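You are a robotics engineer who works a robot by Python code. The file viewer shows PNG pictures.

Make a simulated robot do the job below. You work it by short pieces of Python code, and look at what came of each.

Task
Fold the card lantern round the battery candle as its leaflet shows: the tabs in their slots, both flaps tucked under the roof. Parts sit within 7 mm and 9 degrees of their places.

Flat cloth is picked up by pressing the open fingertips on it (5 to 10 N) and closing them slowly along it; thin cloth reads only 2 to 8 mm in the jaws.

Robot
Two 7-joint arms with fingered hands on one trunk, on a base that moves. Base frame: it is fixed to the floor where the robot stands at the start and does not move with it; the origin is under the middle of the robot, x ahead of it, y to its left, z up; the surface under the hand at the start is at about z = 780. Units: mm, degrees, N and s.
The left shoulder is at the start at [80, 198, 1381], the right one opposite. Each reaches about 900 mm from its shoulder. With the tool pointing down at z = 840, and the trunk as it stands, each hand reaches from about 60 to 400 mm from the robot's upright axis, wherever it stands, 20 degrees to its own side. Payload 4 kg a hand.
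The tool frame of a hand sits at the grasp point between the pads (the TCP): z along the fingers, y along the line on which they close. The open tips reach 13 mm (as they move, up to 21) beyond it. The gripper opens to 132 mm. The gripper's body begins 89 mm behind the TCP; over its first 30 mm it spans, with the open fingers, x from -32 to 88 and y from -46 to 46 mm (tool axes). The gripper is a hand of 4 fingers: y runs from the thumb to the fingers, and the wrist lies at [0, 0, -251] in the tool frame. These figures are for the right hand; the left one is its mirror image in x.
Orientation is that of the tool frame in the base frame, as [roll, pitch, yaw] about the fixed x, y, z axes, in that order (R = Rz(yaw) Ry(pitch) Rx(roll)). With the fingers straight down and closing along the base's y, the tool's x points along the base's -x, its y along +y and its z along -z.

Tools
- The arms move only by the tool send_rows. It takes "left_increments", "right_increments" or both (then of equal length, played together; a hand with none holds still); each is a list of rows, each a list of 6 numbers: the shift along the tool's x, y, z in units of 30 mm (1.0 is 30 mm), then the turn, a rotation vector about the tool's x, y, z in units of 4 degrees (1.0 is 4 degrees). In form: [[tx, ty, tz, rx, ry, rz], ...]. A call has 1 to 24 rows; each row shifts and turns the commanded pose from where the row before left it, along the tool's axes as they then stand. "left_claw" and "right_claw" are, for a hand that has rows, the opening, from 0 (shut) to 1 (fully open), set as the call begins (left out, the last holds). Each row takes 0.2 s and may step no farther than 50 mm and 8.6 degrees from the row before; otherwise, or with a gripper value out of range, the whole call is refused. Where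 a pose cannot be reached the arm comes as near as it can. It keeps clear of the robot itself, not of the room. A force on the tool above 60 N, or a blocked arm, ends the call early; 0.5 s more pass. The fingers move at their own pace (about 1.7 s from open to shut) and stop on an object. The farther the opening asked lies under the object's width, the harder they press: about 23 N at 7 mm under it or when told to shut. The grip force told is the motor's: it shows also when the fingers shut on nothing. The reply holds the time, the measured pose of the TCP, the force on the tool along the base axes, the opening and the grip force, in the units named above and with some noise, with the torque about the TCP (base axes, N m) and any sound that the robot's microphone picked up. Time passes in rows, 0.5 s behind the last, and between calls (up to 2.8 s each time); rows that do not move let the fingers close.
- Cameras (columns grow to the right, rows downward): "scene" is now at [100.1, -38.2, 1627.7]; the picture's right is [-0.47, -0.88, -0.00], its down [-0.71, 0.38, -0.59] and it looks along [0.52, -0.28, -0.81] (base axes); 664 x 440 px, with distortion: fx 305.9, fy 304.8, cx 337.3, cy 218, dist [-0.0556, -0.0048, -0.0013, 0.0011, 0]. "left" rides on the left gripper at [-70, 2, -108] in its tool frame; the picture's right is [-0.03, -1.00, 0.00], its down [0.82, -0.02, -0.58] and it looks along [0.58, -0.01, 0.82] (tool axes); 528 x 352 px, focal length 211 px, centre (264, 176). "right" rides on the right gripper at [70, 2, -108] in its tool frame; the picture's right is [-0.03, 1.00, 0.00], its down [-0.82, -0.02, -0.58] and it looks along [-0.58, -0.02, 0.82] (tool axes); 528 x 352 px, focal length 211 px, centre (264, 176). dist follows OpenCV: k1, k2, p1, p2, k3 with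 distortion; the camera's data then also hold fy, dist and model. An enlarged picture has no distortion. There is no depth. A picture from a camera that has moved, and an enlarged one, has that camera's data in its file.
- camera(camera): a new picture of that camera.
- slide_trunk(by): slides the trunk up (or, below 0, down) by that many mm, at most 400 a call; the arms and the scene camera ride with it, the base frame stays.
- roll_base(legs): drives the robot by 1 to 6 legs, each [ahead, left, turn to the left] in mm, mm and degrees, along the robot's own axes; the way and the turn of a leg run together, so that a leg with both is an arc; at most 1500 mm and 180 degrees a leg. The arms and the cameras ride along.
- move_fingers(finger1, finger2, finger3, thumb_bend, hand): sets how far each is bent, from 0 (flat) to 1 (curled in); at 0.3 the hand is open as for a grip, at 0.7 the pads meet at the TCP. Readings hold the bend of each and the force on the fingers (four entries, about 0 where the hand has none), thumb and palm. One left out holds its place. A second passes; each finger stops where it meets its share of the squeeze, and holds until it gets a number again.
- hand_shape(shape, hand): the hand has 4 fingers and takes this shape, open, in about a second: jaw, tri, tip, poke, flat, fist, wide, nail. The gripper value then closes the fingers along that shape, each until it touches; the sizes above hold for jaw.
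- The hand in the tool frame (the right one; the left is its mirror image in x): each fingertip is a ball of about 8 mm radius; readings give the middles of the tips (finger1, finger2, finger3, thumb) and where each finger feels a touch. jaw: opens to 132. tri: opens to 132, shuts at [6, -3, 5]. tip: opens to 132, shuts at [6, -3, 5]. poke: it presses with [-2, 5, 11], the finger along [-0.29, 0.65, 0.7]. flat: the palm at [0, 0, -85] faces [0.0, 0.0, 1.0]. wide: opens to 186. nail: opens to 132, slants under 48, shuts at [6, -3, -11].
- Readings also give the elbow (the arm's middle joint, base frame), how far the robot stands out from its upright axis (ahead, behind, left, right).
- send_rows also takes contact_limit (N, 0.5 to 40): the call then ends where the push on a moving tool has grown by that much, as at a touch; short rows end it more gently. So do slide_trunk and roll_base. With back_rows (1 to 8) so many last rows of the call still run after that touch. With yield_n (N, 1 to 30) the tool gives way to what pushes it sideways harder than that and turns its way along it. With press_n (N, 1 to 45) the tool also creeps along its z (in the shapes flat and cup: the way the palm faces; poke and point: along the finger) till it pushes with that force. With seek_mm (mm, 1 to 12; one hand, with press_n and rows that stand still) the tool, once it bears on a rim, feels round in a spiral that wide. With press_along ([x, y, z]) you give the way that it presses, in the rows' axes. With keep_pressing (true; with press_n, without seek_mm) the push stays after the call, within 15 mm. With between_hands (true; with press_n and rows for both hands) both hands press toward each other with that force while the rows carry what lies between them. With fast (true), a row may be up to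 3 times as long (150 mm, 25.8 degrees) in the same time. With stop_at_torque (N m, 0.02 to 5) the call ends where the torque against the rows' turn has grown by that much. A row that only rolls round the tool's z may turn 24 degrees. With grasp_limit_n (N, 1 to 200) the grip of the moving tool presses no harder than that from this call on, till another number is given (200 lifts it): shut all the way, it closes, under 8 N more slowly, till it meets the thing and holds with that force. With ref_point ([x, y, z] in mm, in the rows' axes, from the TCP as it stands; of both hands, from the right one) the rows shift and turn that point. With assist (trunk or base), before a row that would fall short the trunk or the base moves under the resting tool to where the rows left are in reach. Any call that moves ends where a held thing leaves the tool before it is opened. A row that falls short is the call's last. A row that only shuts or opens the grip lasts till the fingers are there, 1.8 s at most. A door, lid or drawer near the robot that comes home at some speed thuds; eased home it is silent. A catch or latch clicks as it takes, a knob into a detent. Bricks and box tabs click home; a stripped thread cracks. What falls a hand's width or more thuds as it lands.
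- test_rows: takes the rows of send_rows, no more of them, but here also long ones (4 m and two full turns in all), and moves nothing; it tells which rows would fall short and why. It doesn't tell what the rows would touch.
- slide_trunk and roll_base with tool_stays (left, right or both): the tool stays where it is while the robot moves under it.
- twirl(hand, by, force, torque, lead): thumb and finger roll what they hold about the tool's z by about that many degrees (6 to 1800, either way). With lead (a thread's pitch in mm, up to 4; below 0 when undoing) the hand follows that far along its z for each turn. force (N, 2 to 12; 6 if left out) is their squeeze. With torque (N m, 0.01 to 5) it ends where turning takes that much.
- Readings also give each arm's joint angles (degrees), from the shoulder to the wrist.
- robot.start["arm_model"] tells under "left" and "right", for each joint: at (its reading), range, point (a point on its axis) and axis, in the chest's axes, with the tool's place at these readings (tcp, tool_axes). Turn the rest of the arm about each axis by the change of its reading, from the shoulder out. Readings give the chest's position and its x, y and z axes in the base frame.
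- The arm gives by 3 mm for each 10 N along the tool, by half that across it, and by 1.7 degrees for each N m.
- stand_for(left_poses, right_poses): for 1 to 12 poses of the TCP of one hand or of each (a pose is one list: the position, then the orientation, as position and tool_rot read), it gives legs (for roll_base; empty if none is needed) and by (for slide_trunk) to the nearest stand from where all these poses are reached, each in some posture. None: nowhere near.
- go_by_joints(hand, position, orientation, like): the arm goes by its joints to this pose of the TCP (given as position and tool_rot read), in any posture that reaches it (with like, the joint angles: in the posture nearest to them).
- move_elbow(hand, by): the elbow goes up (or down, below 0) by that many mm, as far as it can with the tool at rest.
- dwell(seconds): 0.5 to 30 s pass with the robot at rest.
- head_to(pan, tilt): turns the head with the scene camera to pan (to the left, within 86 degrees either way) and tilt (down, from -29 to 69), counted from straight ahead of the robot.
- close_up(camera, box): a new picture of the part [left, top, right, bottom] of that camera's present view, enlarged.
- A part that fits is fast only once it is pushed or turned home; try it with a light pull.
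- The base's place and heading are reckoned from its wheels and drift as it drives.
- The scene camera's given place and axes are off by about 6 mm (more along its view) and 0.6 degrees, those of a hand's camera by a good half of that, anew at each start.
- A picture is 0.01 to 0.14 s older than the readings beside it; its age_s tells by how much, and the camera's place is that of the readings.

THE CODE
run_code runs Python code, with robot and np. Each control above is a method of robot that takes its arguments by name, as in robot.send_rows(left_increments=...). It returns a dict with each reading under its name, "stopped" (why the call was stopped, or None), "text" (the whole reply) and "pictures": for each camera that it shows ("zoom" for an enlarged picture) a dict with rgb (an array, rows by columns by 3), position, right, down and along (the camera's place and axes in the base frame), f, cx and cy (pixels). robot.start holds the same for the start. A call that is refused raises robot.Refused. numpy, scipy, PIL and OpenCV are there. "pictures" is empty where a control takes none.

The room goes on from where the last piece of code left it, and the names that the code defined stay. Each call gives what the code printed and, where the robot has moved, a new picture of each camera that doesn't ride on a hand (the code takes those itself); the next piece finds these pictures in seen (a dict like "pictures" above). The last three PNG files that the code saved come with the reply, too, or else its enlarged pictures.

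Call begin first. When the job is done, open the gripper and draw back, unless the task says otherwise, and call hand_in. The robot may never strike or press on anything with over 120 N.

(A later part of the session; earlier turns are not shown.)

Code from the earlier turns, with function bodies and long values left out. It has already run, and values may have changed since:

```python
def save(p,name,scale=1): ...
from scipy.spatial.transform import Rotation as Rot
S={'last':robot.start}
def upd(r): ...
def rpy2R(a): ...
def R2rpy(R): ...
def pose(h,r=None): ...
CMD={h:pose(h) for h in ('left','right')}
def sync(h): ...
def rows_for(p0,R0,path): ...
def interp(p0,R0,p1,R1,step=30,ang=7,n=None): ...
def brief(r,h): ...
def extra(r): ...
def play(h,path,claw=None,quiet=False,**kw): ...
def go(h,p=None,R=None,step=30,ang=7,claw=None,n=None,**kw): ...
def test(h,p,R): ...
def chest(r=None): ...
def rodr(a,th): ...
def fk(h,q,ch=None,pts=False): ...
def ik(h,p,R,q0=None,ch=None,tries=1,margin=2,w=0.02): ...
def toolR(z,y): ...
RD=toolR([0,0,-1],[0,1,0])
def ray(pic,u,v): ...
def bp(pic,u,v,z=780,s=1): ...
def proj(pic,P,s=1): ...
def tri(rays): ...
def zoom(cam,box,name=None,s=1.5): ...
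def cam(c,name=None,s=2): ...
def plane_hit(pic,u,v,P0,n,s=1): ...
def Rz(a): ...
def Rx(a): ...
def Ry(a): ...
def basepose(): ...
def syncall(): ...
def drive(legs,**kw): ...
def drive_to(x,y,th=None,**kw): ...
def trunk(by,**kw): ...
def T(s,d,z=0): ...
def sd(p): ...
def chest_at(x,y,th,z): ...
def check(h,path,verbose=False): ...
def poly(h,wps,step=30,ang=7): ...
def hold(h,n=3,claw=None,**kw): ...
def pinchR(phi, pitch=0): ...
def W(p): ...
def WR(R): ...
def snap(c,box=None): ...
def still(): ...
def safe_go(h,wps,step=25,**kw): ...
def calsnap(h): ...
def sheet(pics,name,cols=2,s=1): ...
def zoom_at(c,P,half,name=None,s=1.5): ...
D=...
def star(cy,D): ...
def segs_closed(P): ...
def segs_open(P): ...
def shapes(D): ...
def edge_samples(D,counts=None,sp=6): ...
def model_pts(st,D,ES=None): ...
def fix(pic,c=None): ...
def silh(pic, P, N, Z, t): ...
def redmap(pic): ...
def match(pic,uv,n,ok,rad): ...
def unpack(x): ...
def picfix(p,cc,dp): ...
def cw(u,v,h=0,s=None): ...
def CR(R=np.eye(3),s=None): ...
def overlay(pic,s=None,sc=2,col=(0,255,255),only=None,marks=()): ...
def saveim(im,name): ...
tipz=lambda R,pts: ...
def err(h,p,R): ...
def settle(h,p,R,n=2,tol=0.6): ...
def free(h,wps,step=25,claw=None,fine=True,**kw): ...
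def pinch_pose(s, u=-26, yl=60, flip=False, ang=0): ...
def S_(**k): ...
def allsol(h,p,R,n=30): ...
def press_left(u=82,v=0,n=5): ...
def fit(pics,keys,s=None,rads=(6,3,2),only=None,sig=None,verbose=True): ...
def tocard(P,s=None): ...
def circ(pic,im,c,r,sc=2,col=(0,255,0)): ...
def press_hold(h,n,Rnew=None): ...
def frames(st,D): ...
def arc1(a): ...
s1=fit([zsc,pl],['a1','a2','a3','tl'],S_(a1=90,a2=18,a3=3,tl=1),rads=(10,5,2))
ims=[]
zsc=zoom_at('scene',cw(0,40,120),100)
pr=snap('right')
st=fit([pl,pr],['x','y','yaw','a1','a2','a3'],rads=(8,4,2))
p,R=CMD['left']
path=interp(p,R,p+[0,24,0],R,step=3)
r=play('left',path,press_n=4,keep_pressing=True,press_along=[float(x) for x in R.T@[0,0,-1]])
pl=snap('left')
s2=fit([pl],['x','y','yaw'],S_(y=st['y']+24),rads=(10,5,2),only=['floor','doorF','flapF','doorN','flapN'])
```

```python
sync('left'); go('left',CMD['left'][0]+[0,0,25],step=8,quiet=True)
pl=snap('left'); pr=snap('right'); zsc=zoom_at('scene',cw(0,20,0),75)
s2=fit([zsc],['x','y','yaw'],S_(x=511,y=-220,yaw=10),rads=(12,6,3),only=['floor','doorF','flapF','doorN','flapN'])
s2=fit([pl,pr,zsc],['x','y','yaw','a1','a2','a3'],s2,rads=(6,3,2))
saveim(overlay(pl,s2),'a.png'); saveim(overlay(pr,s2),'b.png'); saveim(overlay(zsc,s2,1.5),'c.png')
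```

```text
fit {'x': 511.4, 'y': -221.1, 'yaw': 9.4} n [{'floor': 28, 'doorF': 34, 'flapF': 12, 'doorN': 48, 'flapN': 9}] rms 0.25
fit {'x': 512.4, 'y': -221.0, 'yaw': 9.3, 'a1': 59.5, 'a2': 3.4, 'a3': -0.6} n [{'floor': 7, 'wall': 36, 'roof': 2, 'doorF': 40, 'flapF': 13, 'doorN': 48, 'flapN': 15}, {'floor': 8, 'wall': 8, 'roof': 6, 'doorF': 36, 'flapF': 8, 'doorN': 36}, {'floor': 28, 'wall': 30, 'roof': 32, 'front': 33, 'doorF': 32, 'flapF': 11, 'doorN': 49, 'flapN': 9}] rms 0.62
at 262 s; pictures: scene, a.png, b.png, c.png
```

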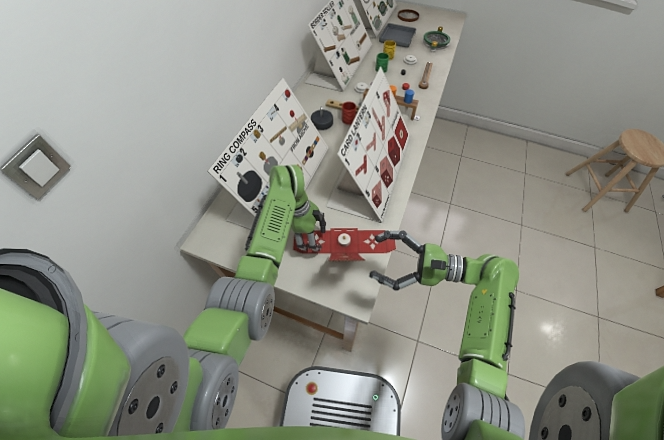

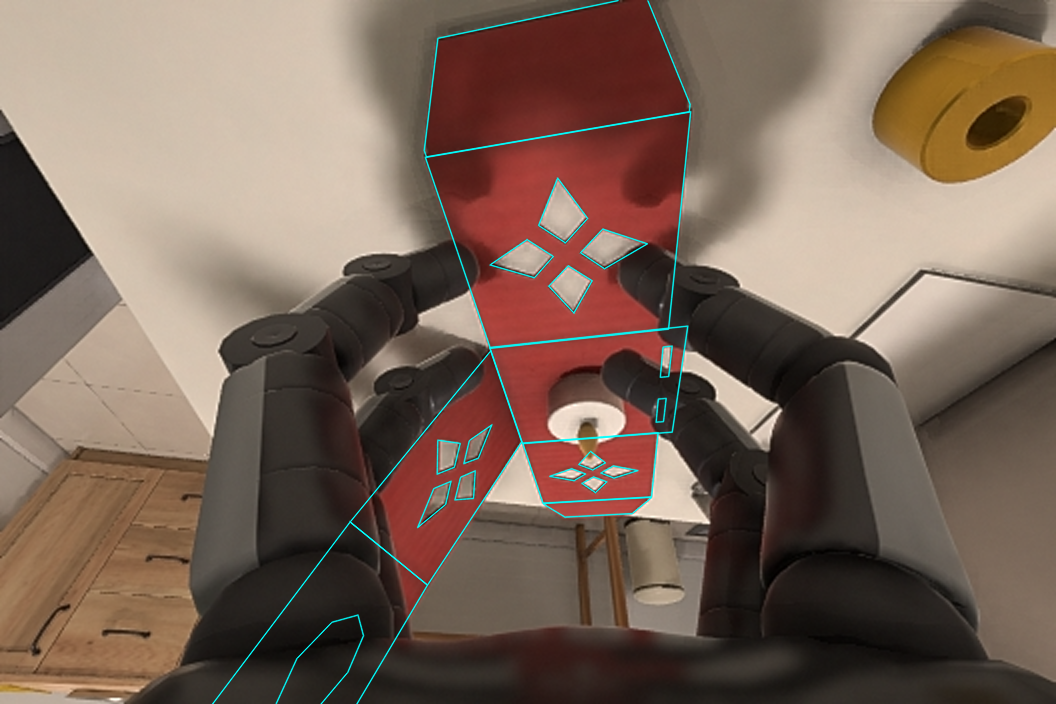

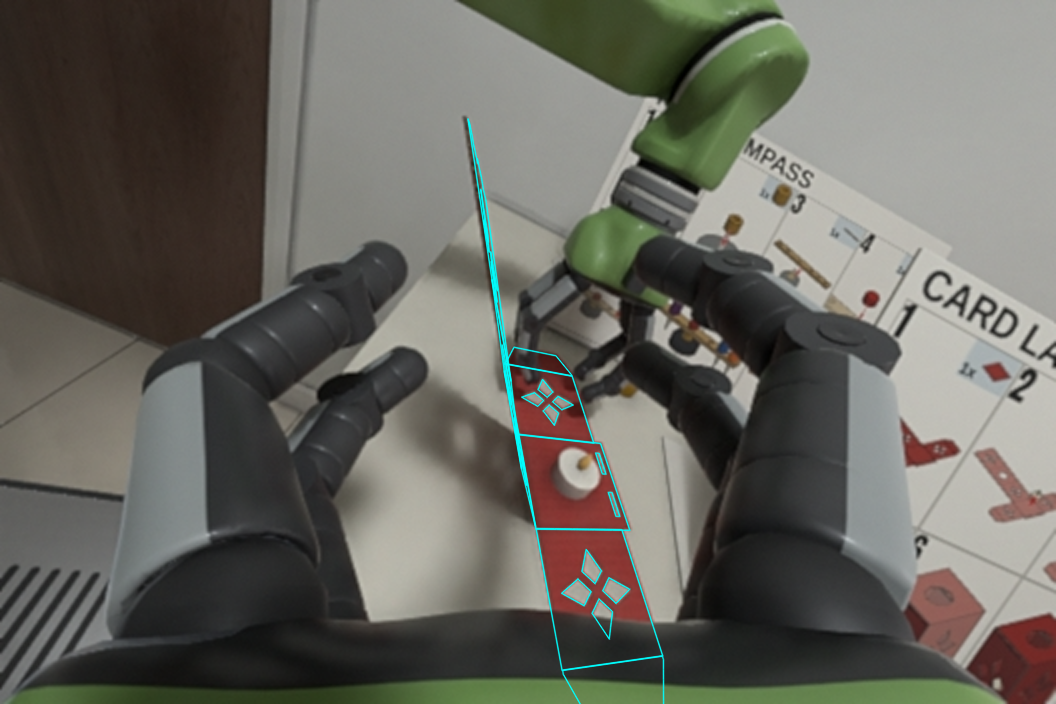

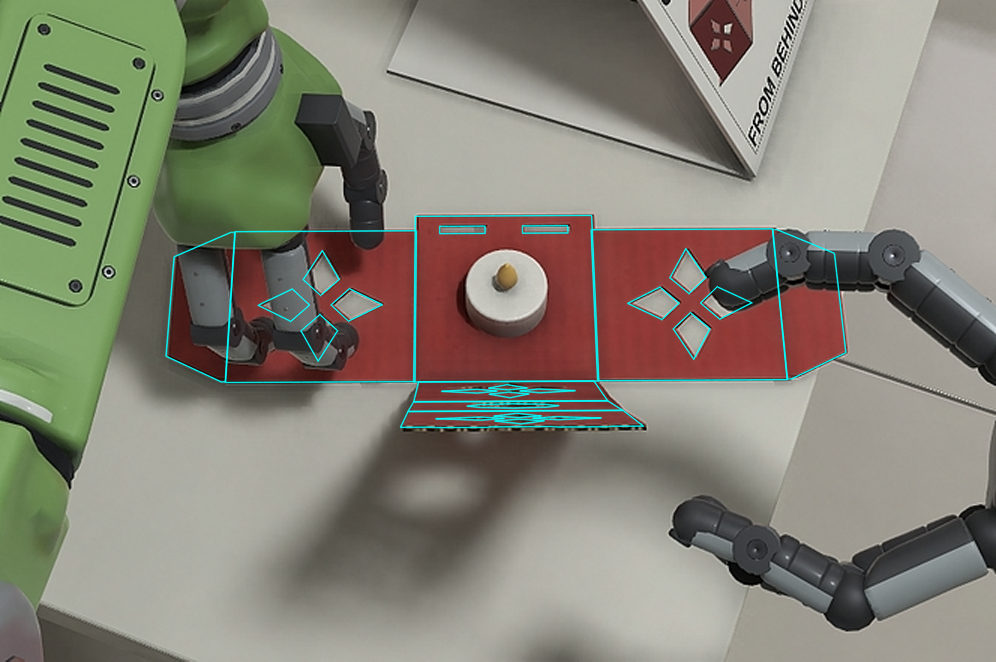

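```python
st=s2; print('candle',tocard(bp(fix(zsc),507,285,798.6,1.5)))
def ppose(s,panel,u=-28,yl=56,flip=True,ang=-25):
    o,R=frames(s,D)[panel]
    Rl=np.c_[[0,-1,0],[0,0,-1],[1,0,0]].astype(float)
    if flip: Rl=Rl@Rz(180)
    return o+R@np.array([u,yl,0.]), R@Rz(ang)@Rl
free('left',[([625,-170,880],CMD['left'][1])],fine=False)
trunk(1300-S['last']['chest position'][2],tool_stays='both')
pw,Rw=ppose(st,'wall'); print(pw,Rw)
hold('right',4,claw=0.2,quiet=True)
free('right',[(pw-Rw[:,2]*90,Rw),(pw-Rw[:,2]*40,Rw)],step=15)
pr=snap('right'); s2=fit([pr,snap('left')],['x','y','yaw','a1','a2'],rads=(5,3,2)); saveim(overlay(pr,s2),'a.png')
```

```text
candle [-0.93  0.18 18.49]
chest [444.8, 316.1, 1329.4] None
   > right hand out of reach, approached as far as the arm can: row 1
[ 473.63 -157.97  828.35] [[ 0.34  0.14  0.93]
 [ 0.52 -0.85 -0.06]
 [ 0.78  0.51 -0.36]]
right at [ 436.3 -154.9  844.8] err [ 0.17 -0.47 -1.89] [ 0.46 -0.06  0.03]
fit {'x': 512.4, 'y': -220.7, 'yaw': 9.2, 'a1': 60.0, 'a2': 1.5} n [{'floor': 3, 'wall': 14, 'doorF': 35, 'flapF': 15, 'doorN': 41, 'flapN': 1}, {'floor': 6, 'wall': 40, 'roof': 25, 'doorF': 45, 'flapF': 16, 'doorN': 32, 'flapN': 16}] rms 0.72
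at 273 s; pictures: scene, a.png
```

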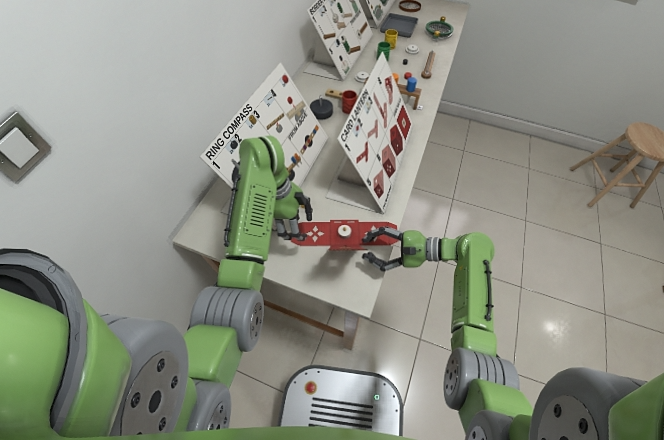

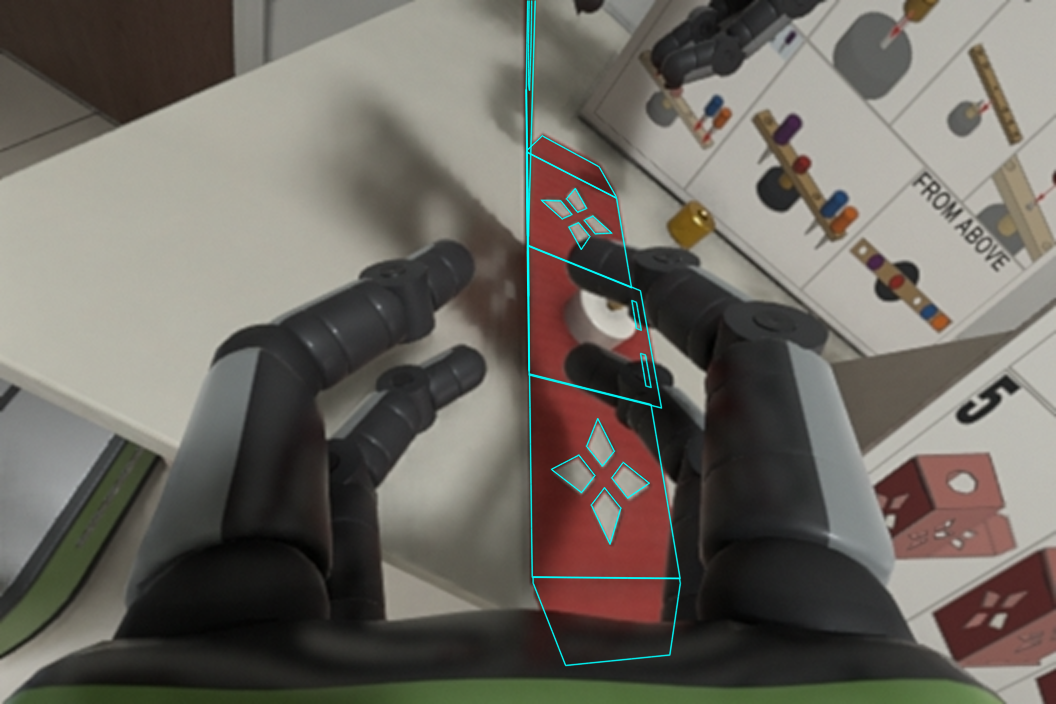

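```python
st=s2; pw,Rw=ppose(st,'wall',u=-26)
free('right',[(pw,Rw)],step=8)
r=hold('right',7,claw=0,grasp_limit_n=3); print(r['right_fingertips'])
def carry(h,s_from,s_to,panel,n):
    # keep the hand's present pose relative to the panel
    o,R=frames(s_from,D)[panel]; p,Rt=CMD[h]; pl_=R.T@(p-o); Rl=R.T@Rt; out=[]
    for i in range(1,n+1):
        s={k:s_from[k]+(s_to[k]-s_from[k])*i/n for k in s_from}; o,R=frames(s,D)[panel]; out.append((o+R@pl_,R@Rl))
    return out
s3=S_(x=510,y=-125,yaw=2)
path=carry('right',st,s3,'wall',22); print(check('right',path)[0])
r=play('right',path)
pl=snap('left'); pr=snap('right'); zsc=zoom_at('scene',cw(0,20,0,s3),75)
s2=fit([pl,pr,zsc],['x','y','yaw','a1','a2','a3'],s3,rads=(8,4,2))
saveim(overlay(pr,s2),'b.png'); saveim(overlay(zsc,s2,1.5),'c.png')
```

```text
right at [ 474.7 -156.8  828.8] err [ 1.17 -0.88 -0.2 ] [-0.4  -0.04  0.26]
right pos [ 474.8 -156.8  829. ] rot [126.4 -51.9  55.7] F [ 0.1 -0.5  0.2] w 0.0 ff [2.8, 3.2, 2.1, 0.0, 3.5, 0.1] stop None t 278.6
   > right joints allow a turn about the tool's z of: [200.0, -160.0]
[[17.6, 8.8, 5.6], [-17.8, 9.1, 5.5], [-17.9, -5.8, 5.2], [17.7, -4.4, 5.1]]
0.00044068040031511785
right pos [480.  -58.6 827.7] rot [126. -52.  49.] F [-0.2 -0.2 -0.2] w 0.0 ff [3.1, 2.6, 2.1, 0.1, 3.4, 0.0] stop None t 283.3
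   > right joints allow a turn about the tool's z of: [200.0, -160.0]
fit {'x': 506.4, 'y': -125.0, 'yaw': 1.1, 'a1': 60.2, 'a2': 0.9, 'a3': 3.0} n [{'floor': 27, 'wall': 2, 'roof': 8, 'front': 6, 'doorF': 36, 'flapF': 16, 'doorN': 37, 'flapN': 16}, {'doorF': 10, 'flapF': 16, 'doorN': 21}, {'floor': 28, 'wall': 26, 'roof': 27, 'front': 36, 'doorF': 52, 'flapF': 16, 'doorN': 36, 'flapN': 9}] rms 0.63
at 283 s; pictures: scene, b.png, c.png
```

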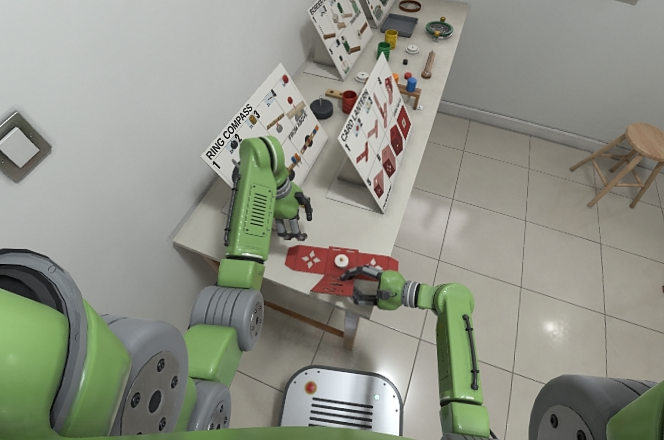

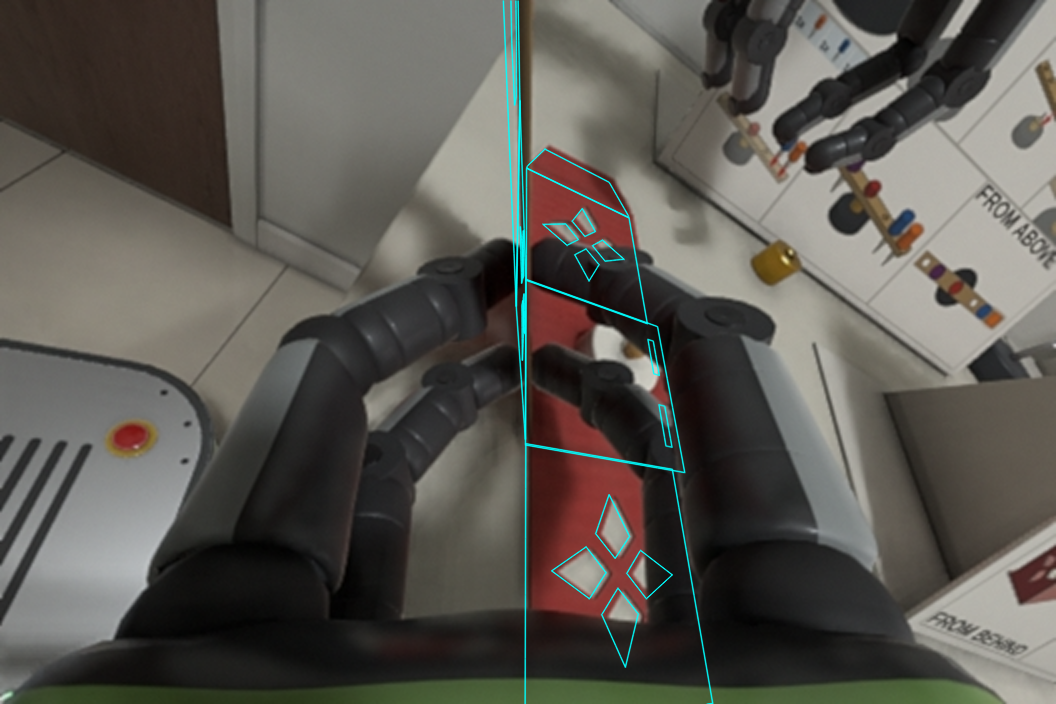

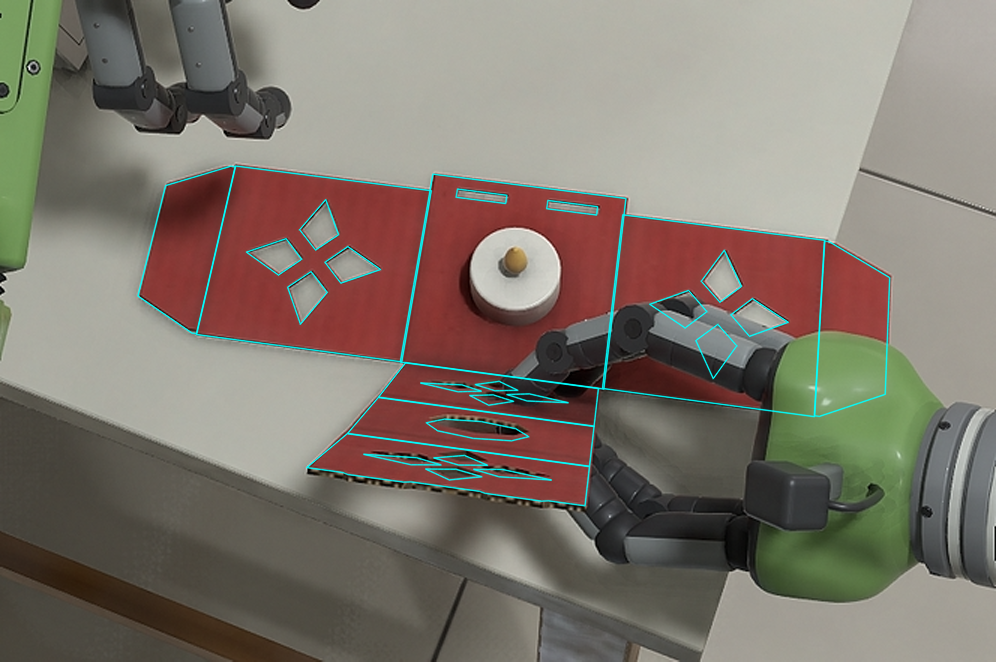

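```python
st=s2
def press_left(u=82,v=0,n=6,roll=0.6):
    RL=CR(Rx(roll)@Ry(12)@RD); p=cw(u,v,0)
    free('left',[(np.r_[p[:2],808],RL)],step=12)
    go('left',np.r_[p[:2],794],step=2,contact_limit=2,quiet=True)
    r=press_hold('left',n)
    for i in range(3):
        f=r['left_finger forces']; d_=f[0]-f[4]
        if abs(d_)<0.45*n: break
        r=press_hold('left',n,CR(Rx(0.4*np.sign(d_)))@CR().T@pose('left')[1])
    return r
free('left',[(cw(82,0,70),CR(Ry(12)@RD))],fine=False)
press_left()
st=fit([snap('left')],['x','y','yaw'],only=['floor','doorF','flapF','doorN','flapN'])
st['a1']=60
sync('right')
for a in (90,110,123):
    s3=S_(a1=a); r=play('right',carry('right',st,s3,'wall',int(abs(a-st['a1'])/2.5))); st=s3; print(r['right_torque'],r['left_force'],r['left_finger forces'])
    if r['stopped'] or np.linalg.norm(r['right_force'])>8: break
pl=snap('left'); pr=snap('right'); zsc=zoom_at('scene',cw(0,-20,80),100)
s2=fit([pl,pr,zsc],['x','y','yaw','a1','a2','a3','tl'],rads=(8,4,2))
saveim(overlay(pl,s2),'a.png'); saveim(overlay(pr,s2),'b.png'); saveim(overlay(zsc,s2,1.5),'c.png')
```

```text
left at [ 587.9 -123.6  808.1] err [ 0.47  0.15 -0.1 ] [-0.18 -0.3   0.06]
left pos [ 589.  -122.9  800.4] rot [ 179.5  -12.1 -178.7] F [2.3 1.  6.7] w 38.6 ff [3.2, 0.0, 0.0, 0.0, 3.3, 0.0] stop None t 289.6
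   > left joints allow a turn about the tool's z of: [140.0, -210.0]
fit {'x': 506.7, 'y': -124.8, 'yaw': 0.8} n [{'floor': 19, 'doorF': 37, 'flapF': 8, 'doorN': 43, 'flapN': 15}] rms 0.59
right pos [480.3 -84.4 836. ] rot [-179.9  -65.5    1.4] F [0.1 0.9 3.7] w 0.0 ff [2.9, 2.5, 2.1, 0.0, 3.4, 0.0] stop None t 292.5
   > right joints allow a turn about the tool's z of: [160.0, -200.0]
[-0.01, -0.02, 0.0] [1.0, 0.5, 5.7] [0.2, 0.1, 0.0, 0.0, 5.5, 0.1]
right pos [ 480.4 -103.1  832.2] rot [-137.9  -59.2  -36.1] F [-0.8  0.   2.4] w 0.0 ff [3.1, 2.4, 2.3, 0.0, 3.7, 0.1] stop None t 294.5
   > right joints allow a turn about the tool's z of: [140.0, -220.0]
[0.0, 0.01, -0.03] [1.3, 1.2, 6.6] [2.4, 0.0, 0.0, 0.0, 3.9, 0.0]
right pos [ 480.6 -114.4  827. ] rot [-121.8  -50.   -49.4] F [ 1.3 -2.3  3. ] w 0.0 ff [3.0, 2.8, 2.0, 0.1, 4.1, 0.1] stop None t 295.9
   > right joints allow a turn about the tool's z of: [130.0, -230.0]
[-0.07, -0.02, -0.02] [-0.9, 0.6, 5.9] [2.6, 0.0, 0.0, 0.1, 3.1, 0.1]
fit {'x': 506.5, 'y': -124.2, 'yaw': 0.9, 'a1': 123.9, 'a2': 1.4, 'a3': 1.0, 'tl': -0.2} n [{'floor': 17, 'wall': 7, 'roof': 1, 'doorF': 36, 'flapF': 8, 'doorN': 22, 'flapN': 2}, {'floor': 15, 'wall': 19, 'doorF': 29, 'flapF': 10, 'doorN': 17}, {'floor': 2, 'wall': 2, 'roof': 41, 'front': 59, 'doorF': 21, 'flapF': 10, 'doorN': 26, 'flapN': 9}] rms 0.59
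at 296 s; pictures: scene, a.png, b.png, c.png
```

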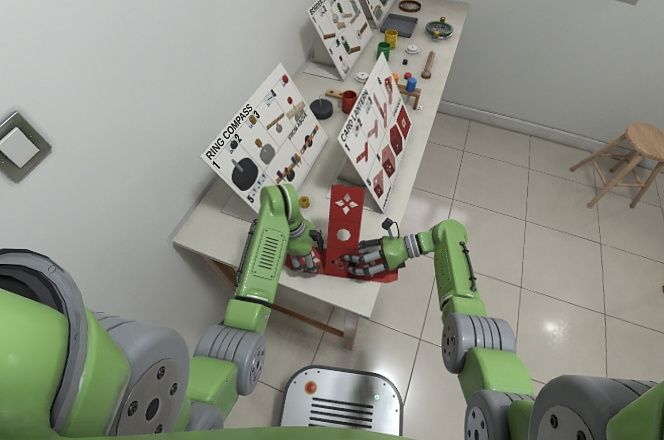

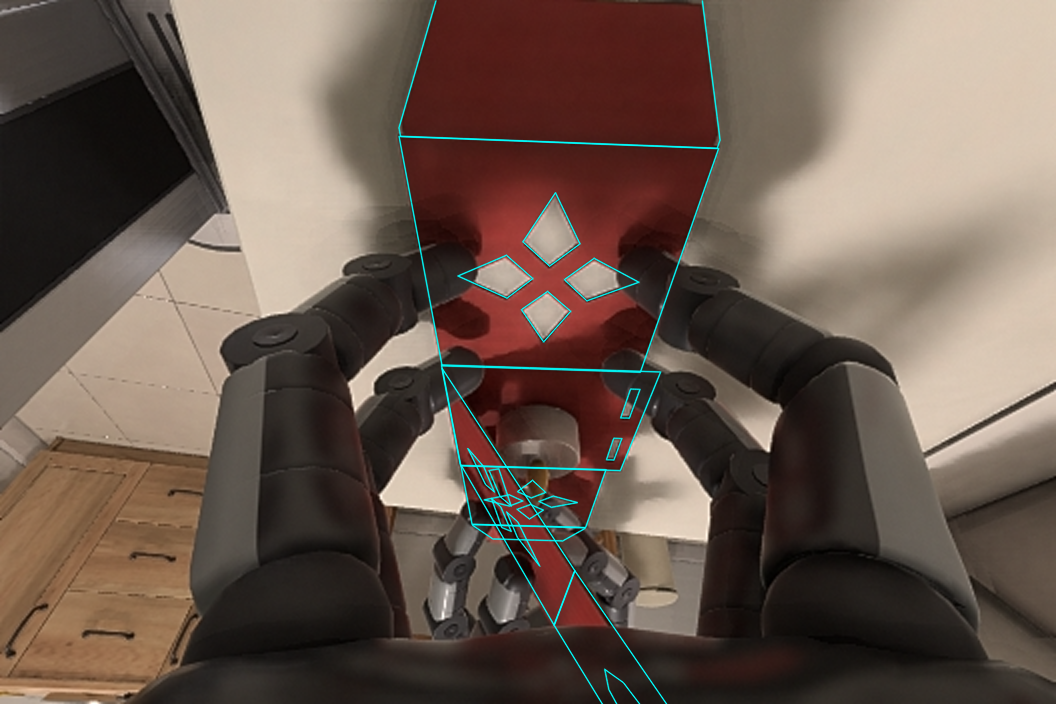

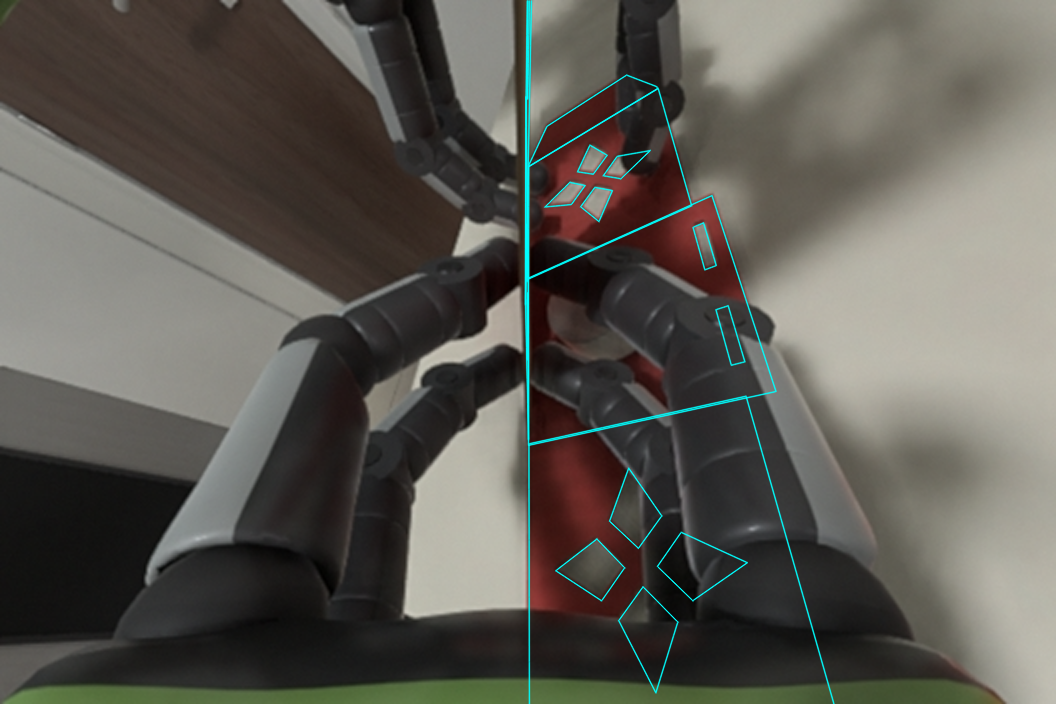

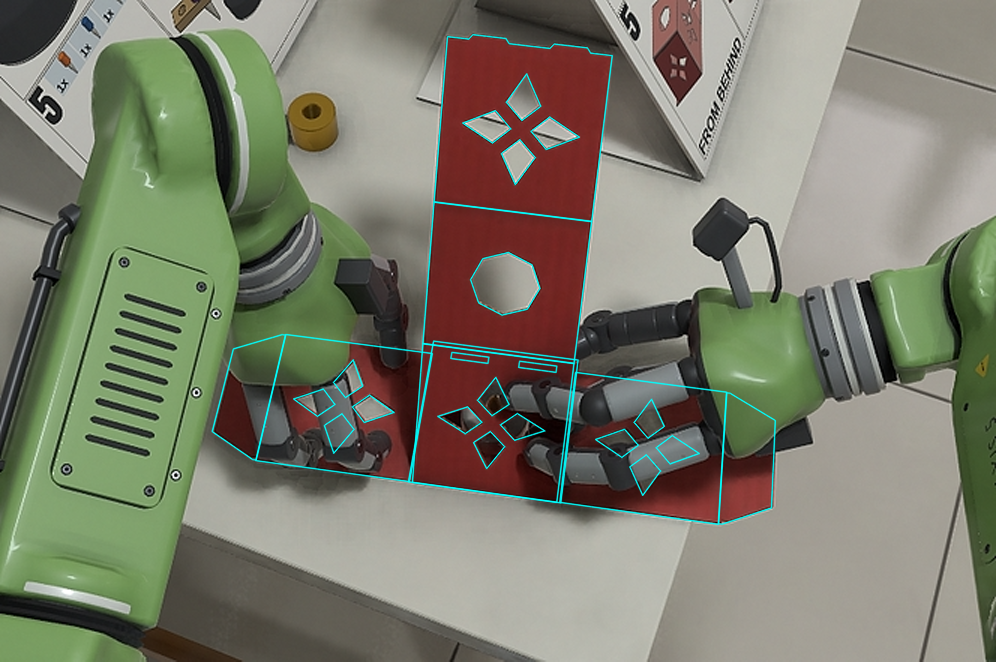

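```python
s3=S_(a1=90); r=play('right',carry('right',st,s3,'wall',13)); st=s3
hold('right',5,claw=0.2)
p,R=CMD['right']; go('right',p-R[:,2]*70,step=12,quiet=True)
pl=snap('left'); pr=snap('right'); zsc=zoom_at('scene',cw(0,20,100),100)
s2=fit([pl,pr,zsc],['x','y','yaw','a1','a2','a3'],S_(a2=0,a3=0),rads=(10,5,2))
saveim(overlay(pr,s2),'b.png'); saveim(overlay(zsc,s2,1.5),'c.png')
```

```text
right pos [479.8 -85.6 835.4] rot [-179.7  -65.4    1.5] F [ 1.2 -0.8 -0.4] w 0.0 ff [3.1, 2.2, 1.7, 0.0, 3.5, 0.0] stop None t 299.0
   > right joints allow a turn about the tool's z of: [160.0, -200.0]
right pos [479.  -85.2 836.4] rot [-179.4  -65.5    1.2] F [ 0.7  0.6 -0.7] w 26.6 ff [0.0, 0.1, 0.1, 0.0, 0.0, 0.0] stop None t 301.2
   > right joints allow a turn about the tool's z of: [160.0, -200.0]
fit {'x': 506.1, 'y': -125.7, 'yaw': 1.1, 'a1': 82.5, 'a2': 3.3, 'a3': 23.3} n [{'floor': 19, 'wall': 24, 'doorF': 36, 'flapF': 8, 'doorN': 36, 'flapN': 14}, {'floor': 4, 'wall': 14, 'roof': 17, 'doorF': 22, 'flapF': 11, 'doorN': 30, 'flapN': 10}, {'floor': 1, 'roof': 14, 'front': 10, 'doorF': 20, 'flapF': 9, 'doorN': 26, 'flapN': 11}] rms 0.82
at 303 s; pictures: scene, b.png, c.png
```

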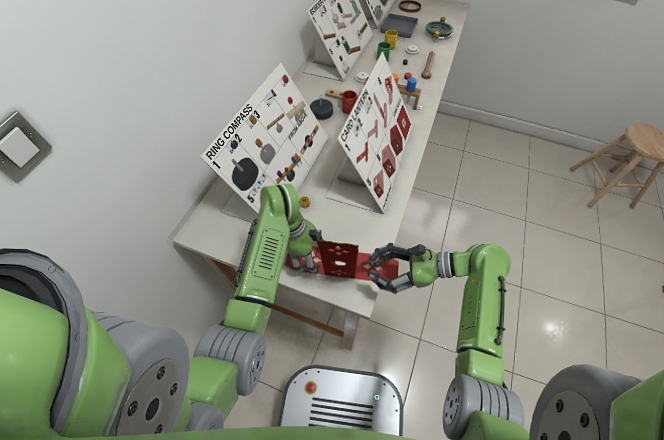

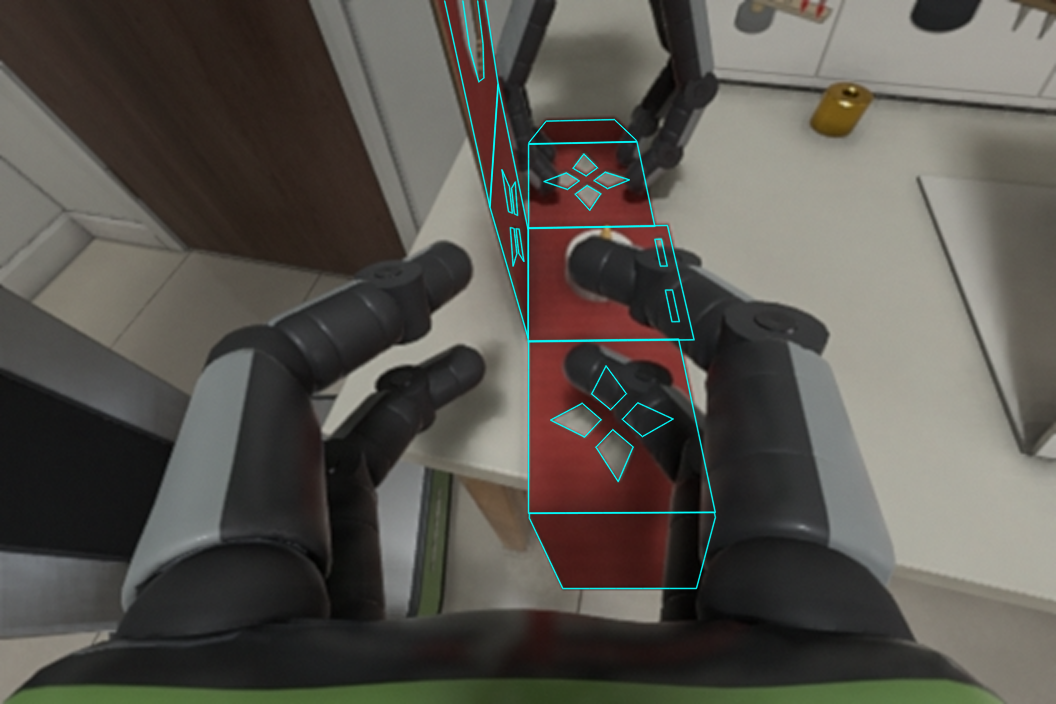

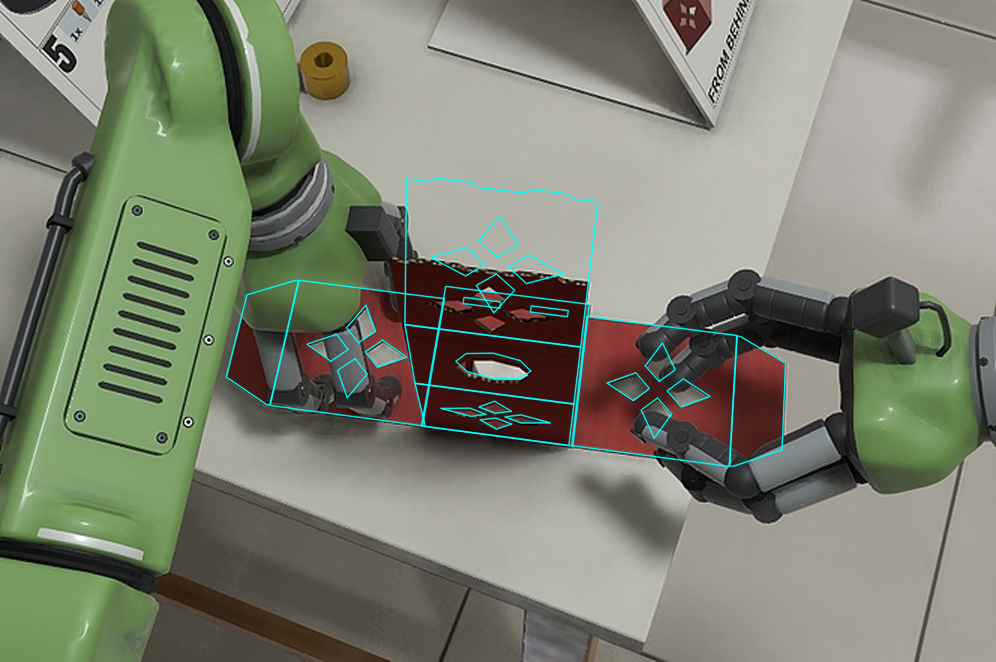

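```python
st=fit([pl,pr,zsc],['x','y','yaw','a1','a2'],dict(s2,a2=0,a3=0),rads=(4,2)); st['a3']=0
GP=dict(u=-29,yl=48,flip=False,ang=20)
pg,Rg=ppose(st,'front',**GP); print(pg,Rg[:,2])
sync('right'); p,R=CMD['right']
Rmid=ppose(st,'front',u=0,yl=0,flip=True,ang=0)[1]@Rz(-90)
pre=[(np.array([385,-90,910.]),R),(np.array([390,-80,945.]),Rmid),(pg-Rg[:,2]*70,Rg)]
path=poly('right',pre,step=25,ang=7); w,qs=check('right',path); print(len(path),w,qs[-1])
keys=[(st['a1'],0,0),(80,20,15),(70,70,5),(62,124,-12),(62,95,40),(66,62,118),(80,72,104),(89,83,98)]
def chain_path(keys,gp,step=7,dang=4):
    out=[];states=[]
    for a,b in zip(keys[:-1],keys[1:]):
        pa,Ra=ppose(S_(a1=a[0],a2=a[1],a3=a[2]),'front',**gp); pb,Rb=ppose(S_(a1=b[0],a2=b[1],a3=b[2]),'front',**gp)
        n=int(max(np.linalg.norm(pb-pa)/step,abs(sum(b)-sum(a))/dang,max(abs(np.array(b)-a))/dang,1))
        for i in range(1,n+1):
            c=np.array(a)+(np.array(b)-a)*i/n; s=S_(a1=c[0],a2=c[1],a3=c[2]); out.append(ppose(s,'front',**gp)); states.append(s)
    return out,states
cp,cs=chain_path(keys,GP); q=qs[-1]
for (p_,R_),s in list(zip(cp,cs))[::6]:
    q,e=ik('right',p_,R_,q); o,Rf=frames(s,D)['front']; tip=tocard(o+Rf@[0,D['H3']+2.4,0])
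    print([round(s[k]) for k in ('a1','a2','a3')],'tcp',tocard(p_).round(0),'tip',tip[1:].round(0),'body',tocard(p_-R_[:,2]*110).round(0),q.round(0),round(e,1))
print(robot.test_rows(right_increments=rows_for(*CMD['right'],pre+cp[::6]+[cp[-1]])[:24])['text'])
```

```text
fit {'x': 506.0, 'y': -125.7, 'yaw': 1.1, 'a1': 82.3, 'a2': 1.2} n [{'floor': 19, 'wall': 24, 'doorF': 36, 'flapF': 8, 'doorN': 36, 'flapN': 14}, {'floor': 4, 'wall': 14, 'roof': 15, 'doorF': 22, 'flapF': 11, 'doorN': 30, 'flapN': 10}, {'floor': 1, 'roof': 15, 'front': 16, 'doorF': 20, 'flapF': 9, 'doorN': 26, 'flapN': 11}] rms 0.79
[475.78 -59.69 997.44] [0.94 0.06 0.34]
32 2.158703964837839 [  15.49    1.6    -5.3    80.67  162.   -142.16 -138.34]
[82, 2, 2] tcp [-29.  63. 218.] tip [ 66. 259.] body [-132.   61.  180.] [   4.   -3.   -3.   88.  150. -120. -149.] 0.0
[80, 18, 13] tcp [-29.  27. 214.] tip [ 12. 253.] body [-132.   40.  179.] [   4.   -3.   -3.   88.  143. -108. -133.] 0.0
[76, 41, 11] tcp [-29.  -4. 198.] tip [-30. 231.] body [-132.   19.  168.] [   4.   -1.   -3.   85.  138. -101. -121.] 0.0
[71, 66, 6] tcp [-29. -29. 169.] tip [-62. 195.] body [-132.    1.  147.] [   4.    1.   -3.   81.  134.  -96. -111.] 0.0
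[67, 91, -2] tcp [-29. -45. 132.] tip [-83. 149.] body [-132.  -11.  117.] [   4.    4.   -5.   75.  130.  -93. -103.] 0.0
[63, 116, -9] tcp [-29. -49.  90.] tip [-90.  97.] body [-132.  -12.   83.] [  4.   7.  -6.  69. 126. -90. -96.] 0.0
[62, 115, 4] tcp [-29. -48.  82.] tip [-90.  81.] body [-132.  -11.   82.] [  4.   5.  -5.  72. 121. -88. -83.] 0.0
[62, 102, 28] tcp [-29. -44.  92.] tip [-85.  83.] body [-132.   -7.   99.] [  4.   1.  -2.  78. 115. -87. -66.] 0.0
[63, 90, 52] tcp [-29. -36.  97.] tip [-74.  79.] body [-132.   -1.  113.] [  4.  -2.   0.  83. 110. -88. -48.] 0.0
[64, 79, 77] tcp [-29. -23.  98.] tip [-55.  71.] body [-132.    5.  122.] [  4.  -4.   3.  86. 105. -92. -26.] 0.0
[65, 69, 102] tcp [-29.  -7. 100.] tip [-30.  65.] body [-132.   14.  131.] [  4.  -6.   6.  88. 103. -98.  -5.] 0.0
[72, 66, 112] tcp [-29.  -9.  95.] tip [-23.  55.] body [-132.    4.  130.] [   3.   -3.    7.   85.  104. -103.   11.] 0.0
[87, 80, 100] tcp [-29. -38.  59.] tip [-40.  18.] body [-132.  -36.   97.] [   3.   10.    3.   68.  104. -107.   21.] 0.0
every row is in reach
right fingertips at the last pose, as now bent (base frame): [[490.0, -185.0, 847.0], [479.0, -185.0, 813.0], [478.0, -143.0, 813.0], [489.0, -142.0, 847.0]]
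at 303 s; pictures: scene
```

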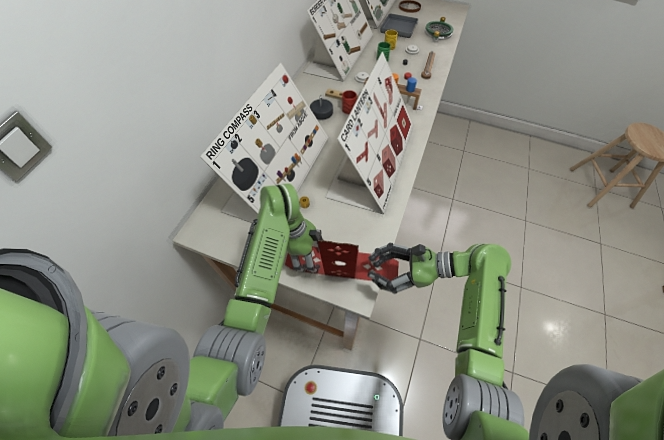

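```python
pre=[(np.array([405,-90,900.]),CMD['right'][1]),(np.array([415,-78,945.]),Rmid),(pg-Rg[:,2]*48,Rg)]
r=free('right',pre,claw=0.25)
print(S['last']['right_joint angles'],S['last']['left_force'],S['last']['left_finger forces'])
pl=snap('left'); pr=snap('right'); zsc=zoom_at('scene',cw(0,20,100),100)
s2=fit([pl,pr,zsc],['x','y','yaw','a1','a2','a3'],rads=(5,3,2))
saveim(overlay(pr,s2),'b.png'); saveim(overlay(zsc,s2,1.5),'c.png')
```

```text
right at [428.9 -62.4 982.1] err [ 1.81 -0.01 -0.97] [-0.1   0.04  0.32]
[12.0, -11.4, 18.6, 69.3, 158.2, -136.2, -144.2] [1.7, 0.2, 6.8] [4.0, 0.0, 0.0, 0.0, 3.3, 0.2]
fit {'x': 503.6, 'y': -125.3, 'yaw': 3.2, 'a1': 82.2, 'a2': -0.1, 'a3': 2.3} n [{'floor': 19, 'wall': 27, 'doorF': 36, 'flapF': 8, 'doorN': 41, 'flapN': 15}, {'roof': 8}, {'floor': 1, 'roof': 15, 'front': 17, 'doorF': 28, 'flapF': 10, 'doorN': 28, 'flapN': 14}] rms 0.76
at 312 s; pictures: scene, b.png, c.png
```

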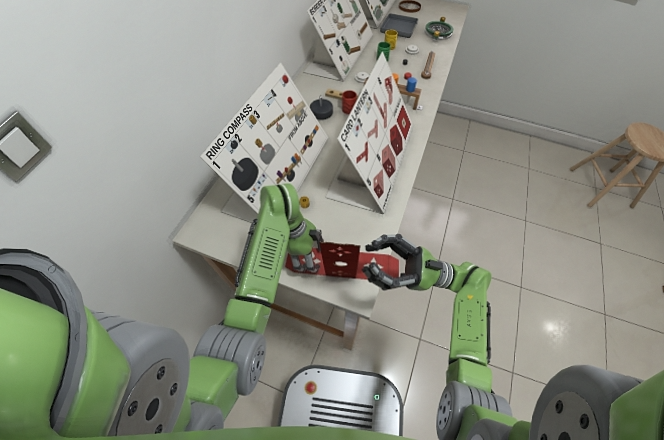

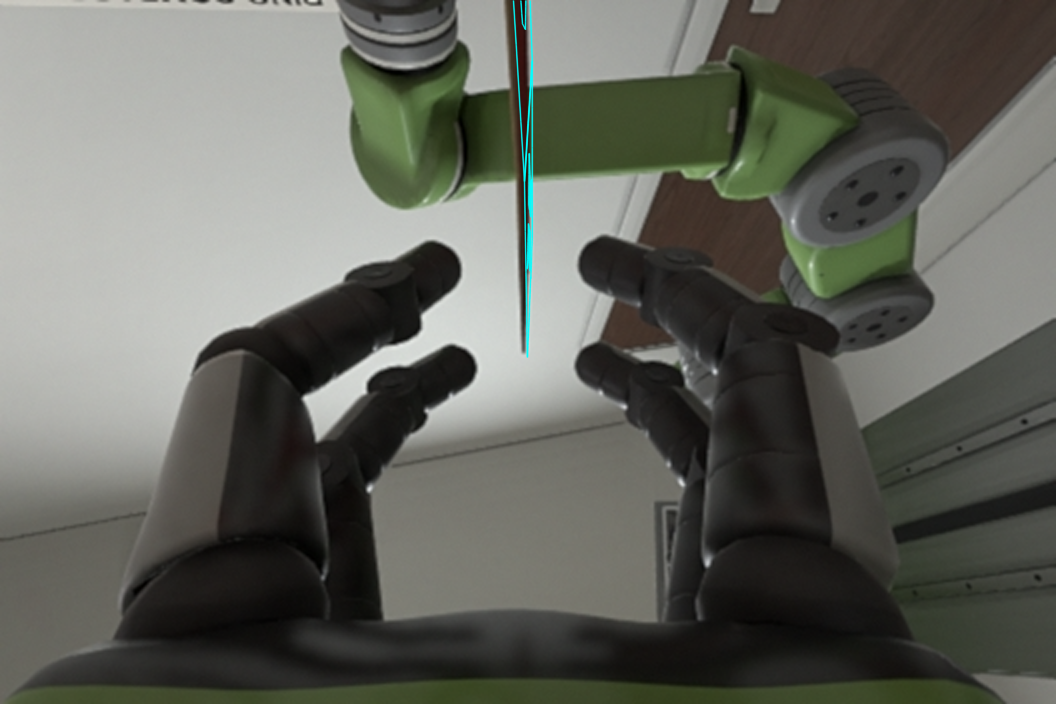

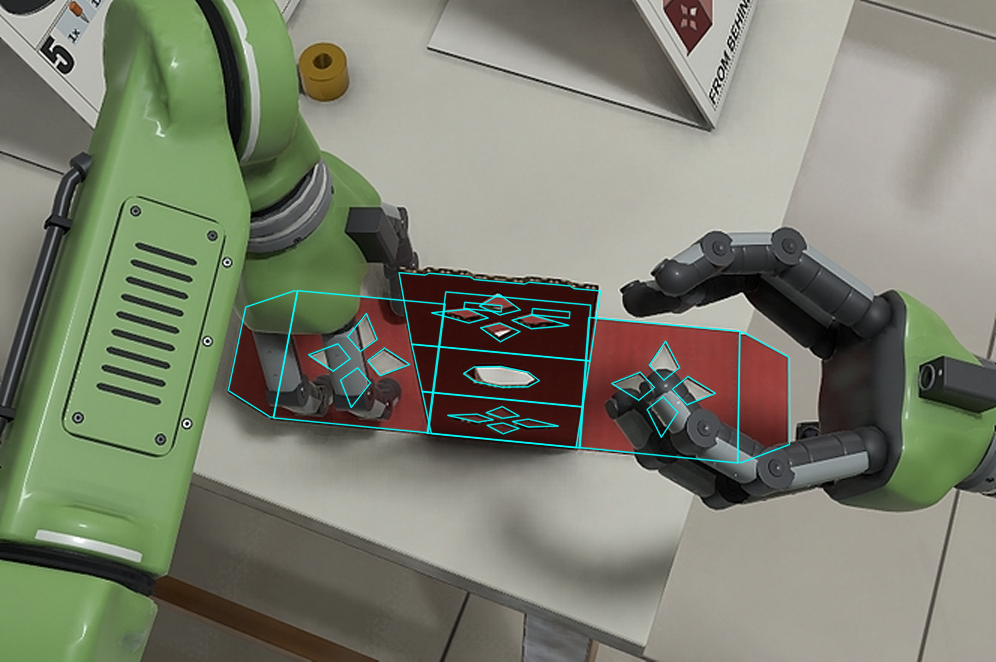

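```python
st=s2; st['a3']=1; st['a2']=1
FL=['floor','doorF','flapF','doorN','flapN']
pg,Rg=ppose(st,'front',**GP)
free('right',[(pg,Rg)],step=10)
st=fit([snap('left')],['x','y','yaw'],only=FL)
r=hold('right',7,claw=0,grasp_limit_n=3); print(r['right_fingertips'])
sync('right')
def rel_grasp(h,s,panel):
    o,R=frames(s,D)[panel]; p,Rt=pose(h); return R.T@(p-o),R.T@Rt
gp_,gR_=rel_grasp('right',st,'front'); print(gp_,Rot.from_matrix(gR_@(Rz(20)@np.c_[[0,-1,0],[0,0,-1],[1,0,0]]).T).as_rotvec(degrees=True))
gp_[2]=0; gR_=Rz(20)@np.c_[[0,-1,0],[0,0,-1],[1,0,0]].astype(float)
def hand_for(s):
    o,R=frames(s,D)['front']; return o+R@gp_,R@gR_
def fold_to(a,step=6,dang=3.5,**kw):
    global st
    a0=np.array([st['a1'],st['a2'],st['a3']]); a=np.array(a,float); sb=S_(a1=a[0],a2=a[1],a3=a[2])
    n=int(max(np.linalg.norm(hand_for(sb)[0]-hand_for(st)[0])/step,abs(a.sum()-a0.sum())/dang,max(abs(a-a0))/dang,1))
    sync('right')
    path=[hand_for(S_(**dict(zip(('a1','a2','a3'),a0+(a-a0)*i/n)))) for i in range(1,n+1)]
    r=play('right',path,**kw); print('   T',r['right_torque'],'left',r['left_force'],r['left_finger forces']); st=sb; return r
def look(keys=('x','y','yaw','a1','a2','a3','tl'),ctr=(0,0,70),half=85,rads=(8,4,2),s=None):
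    global pl,pr,zsc
    pl=snap('left'); pr=snap('right'); zsc=zoom_at('scene',cw(*ctr),half)
    s2=fit([pl,pr,zsc],list(keys),s,rads=rads)
    saveim(overlay(pl,s2),'a.png'); saveim(overlay(pr,s2),'b.png'); saveim(overlay(zsc,s2,1.5),'c.png'); return s2
fold_to((80,20,15)); r=fold_to((74,50,9))
s2=look(ctr=(0,0,120),half=100)
```

```text
right at [470.4 -62.2 997.3] err [0.52 1.81 0.12] [0.21 0.17 0.26]
fit {'x': 503.6, 'y': -125.6, 'yaw': 3.2} n [{'floor': 20, 'doorF': 38, 'flapF': 10, 'doorN': 40, 'flapN': 15}] rms 0.92
right pos [470.6 -62.2 997.3] rot [-16.8  69.  -13. ] F [0.6 0.5 0.2] w 0.0 ff [2.2, 3.4, 3.5, 0.1, 1.9, 0.0] stop None t 317.4
   > right joints allow a turn about the tool's z of: [330.0, -20.0]
[[18.5, 8.0, 5.5], [-17.4, 6.9, 4.9], [-18.0, -6.8, 4.8], [17.9, -8.2, 4.4]]
[-29.41  47.73   1.46] [-0.15 -0.41  0.14]
right pos [ 473.1 -105.   991. ] rot [53.6 58.6 52.7] F [ 1.2 -0.6  2.4] w 0.0 ff [1.9, 3.3, 2.9, 0.1, 1.4, 0.0] stop None t 319.5
   > right joints allow a turn about the tool's z of: [310.0, -40.0]
   T [-0.04, -0.03, 0.02] left [-1.3, 0.2, 4.7] [0.9, 0.0, 0.0, 0.1, 4.6, 0.1]
right pos [ 475.2 -142.   968.4] rot [69.9 43.3 64.9] F [-0.5 -0.6  2. ] w 0.0 ff [2.2, 3.0, 3.1, 0.0, 1.5, 0.0] stop None t 321.6
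   > right joints allow a turn about the tool's z of: [300.0, -50.0]
   T [0.05, 0.01, 0.0] left [-1.0, -0.6, 5.3] [0.1, 0.1, 0.0, 0.1, 5.4, 0.0]
fit {'x': 504.4, 'y': -125.6, 'yaw': 3.0, 'a1': 76.0, 'a2': 47.1, 'a3': 11.5, 'tl': -0.0} n [{'floor': 20, 'wall': 25, 'doorF': 35, 'flapF': 8, 'doorN': 40, 'flapN': 15}, {'roof': 3, 'front': 15}, {'floor': 1, 'wall': 4, 'roof': 18, 'front': 48, 'doorF': 21, 'flapF': 10, 'doorN': 52, 'flapN': 6}] rms 0.62
at 322 s; pictures: scene, a.png, b.png, c.png
```

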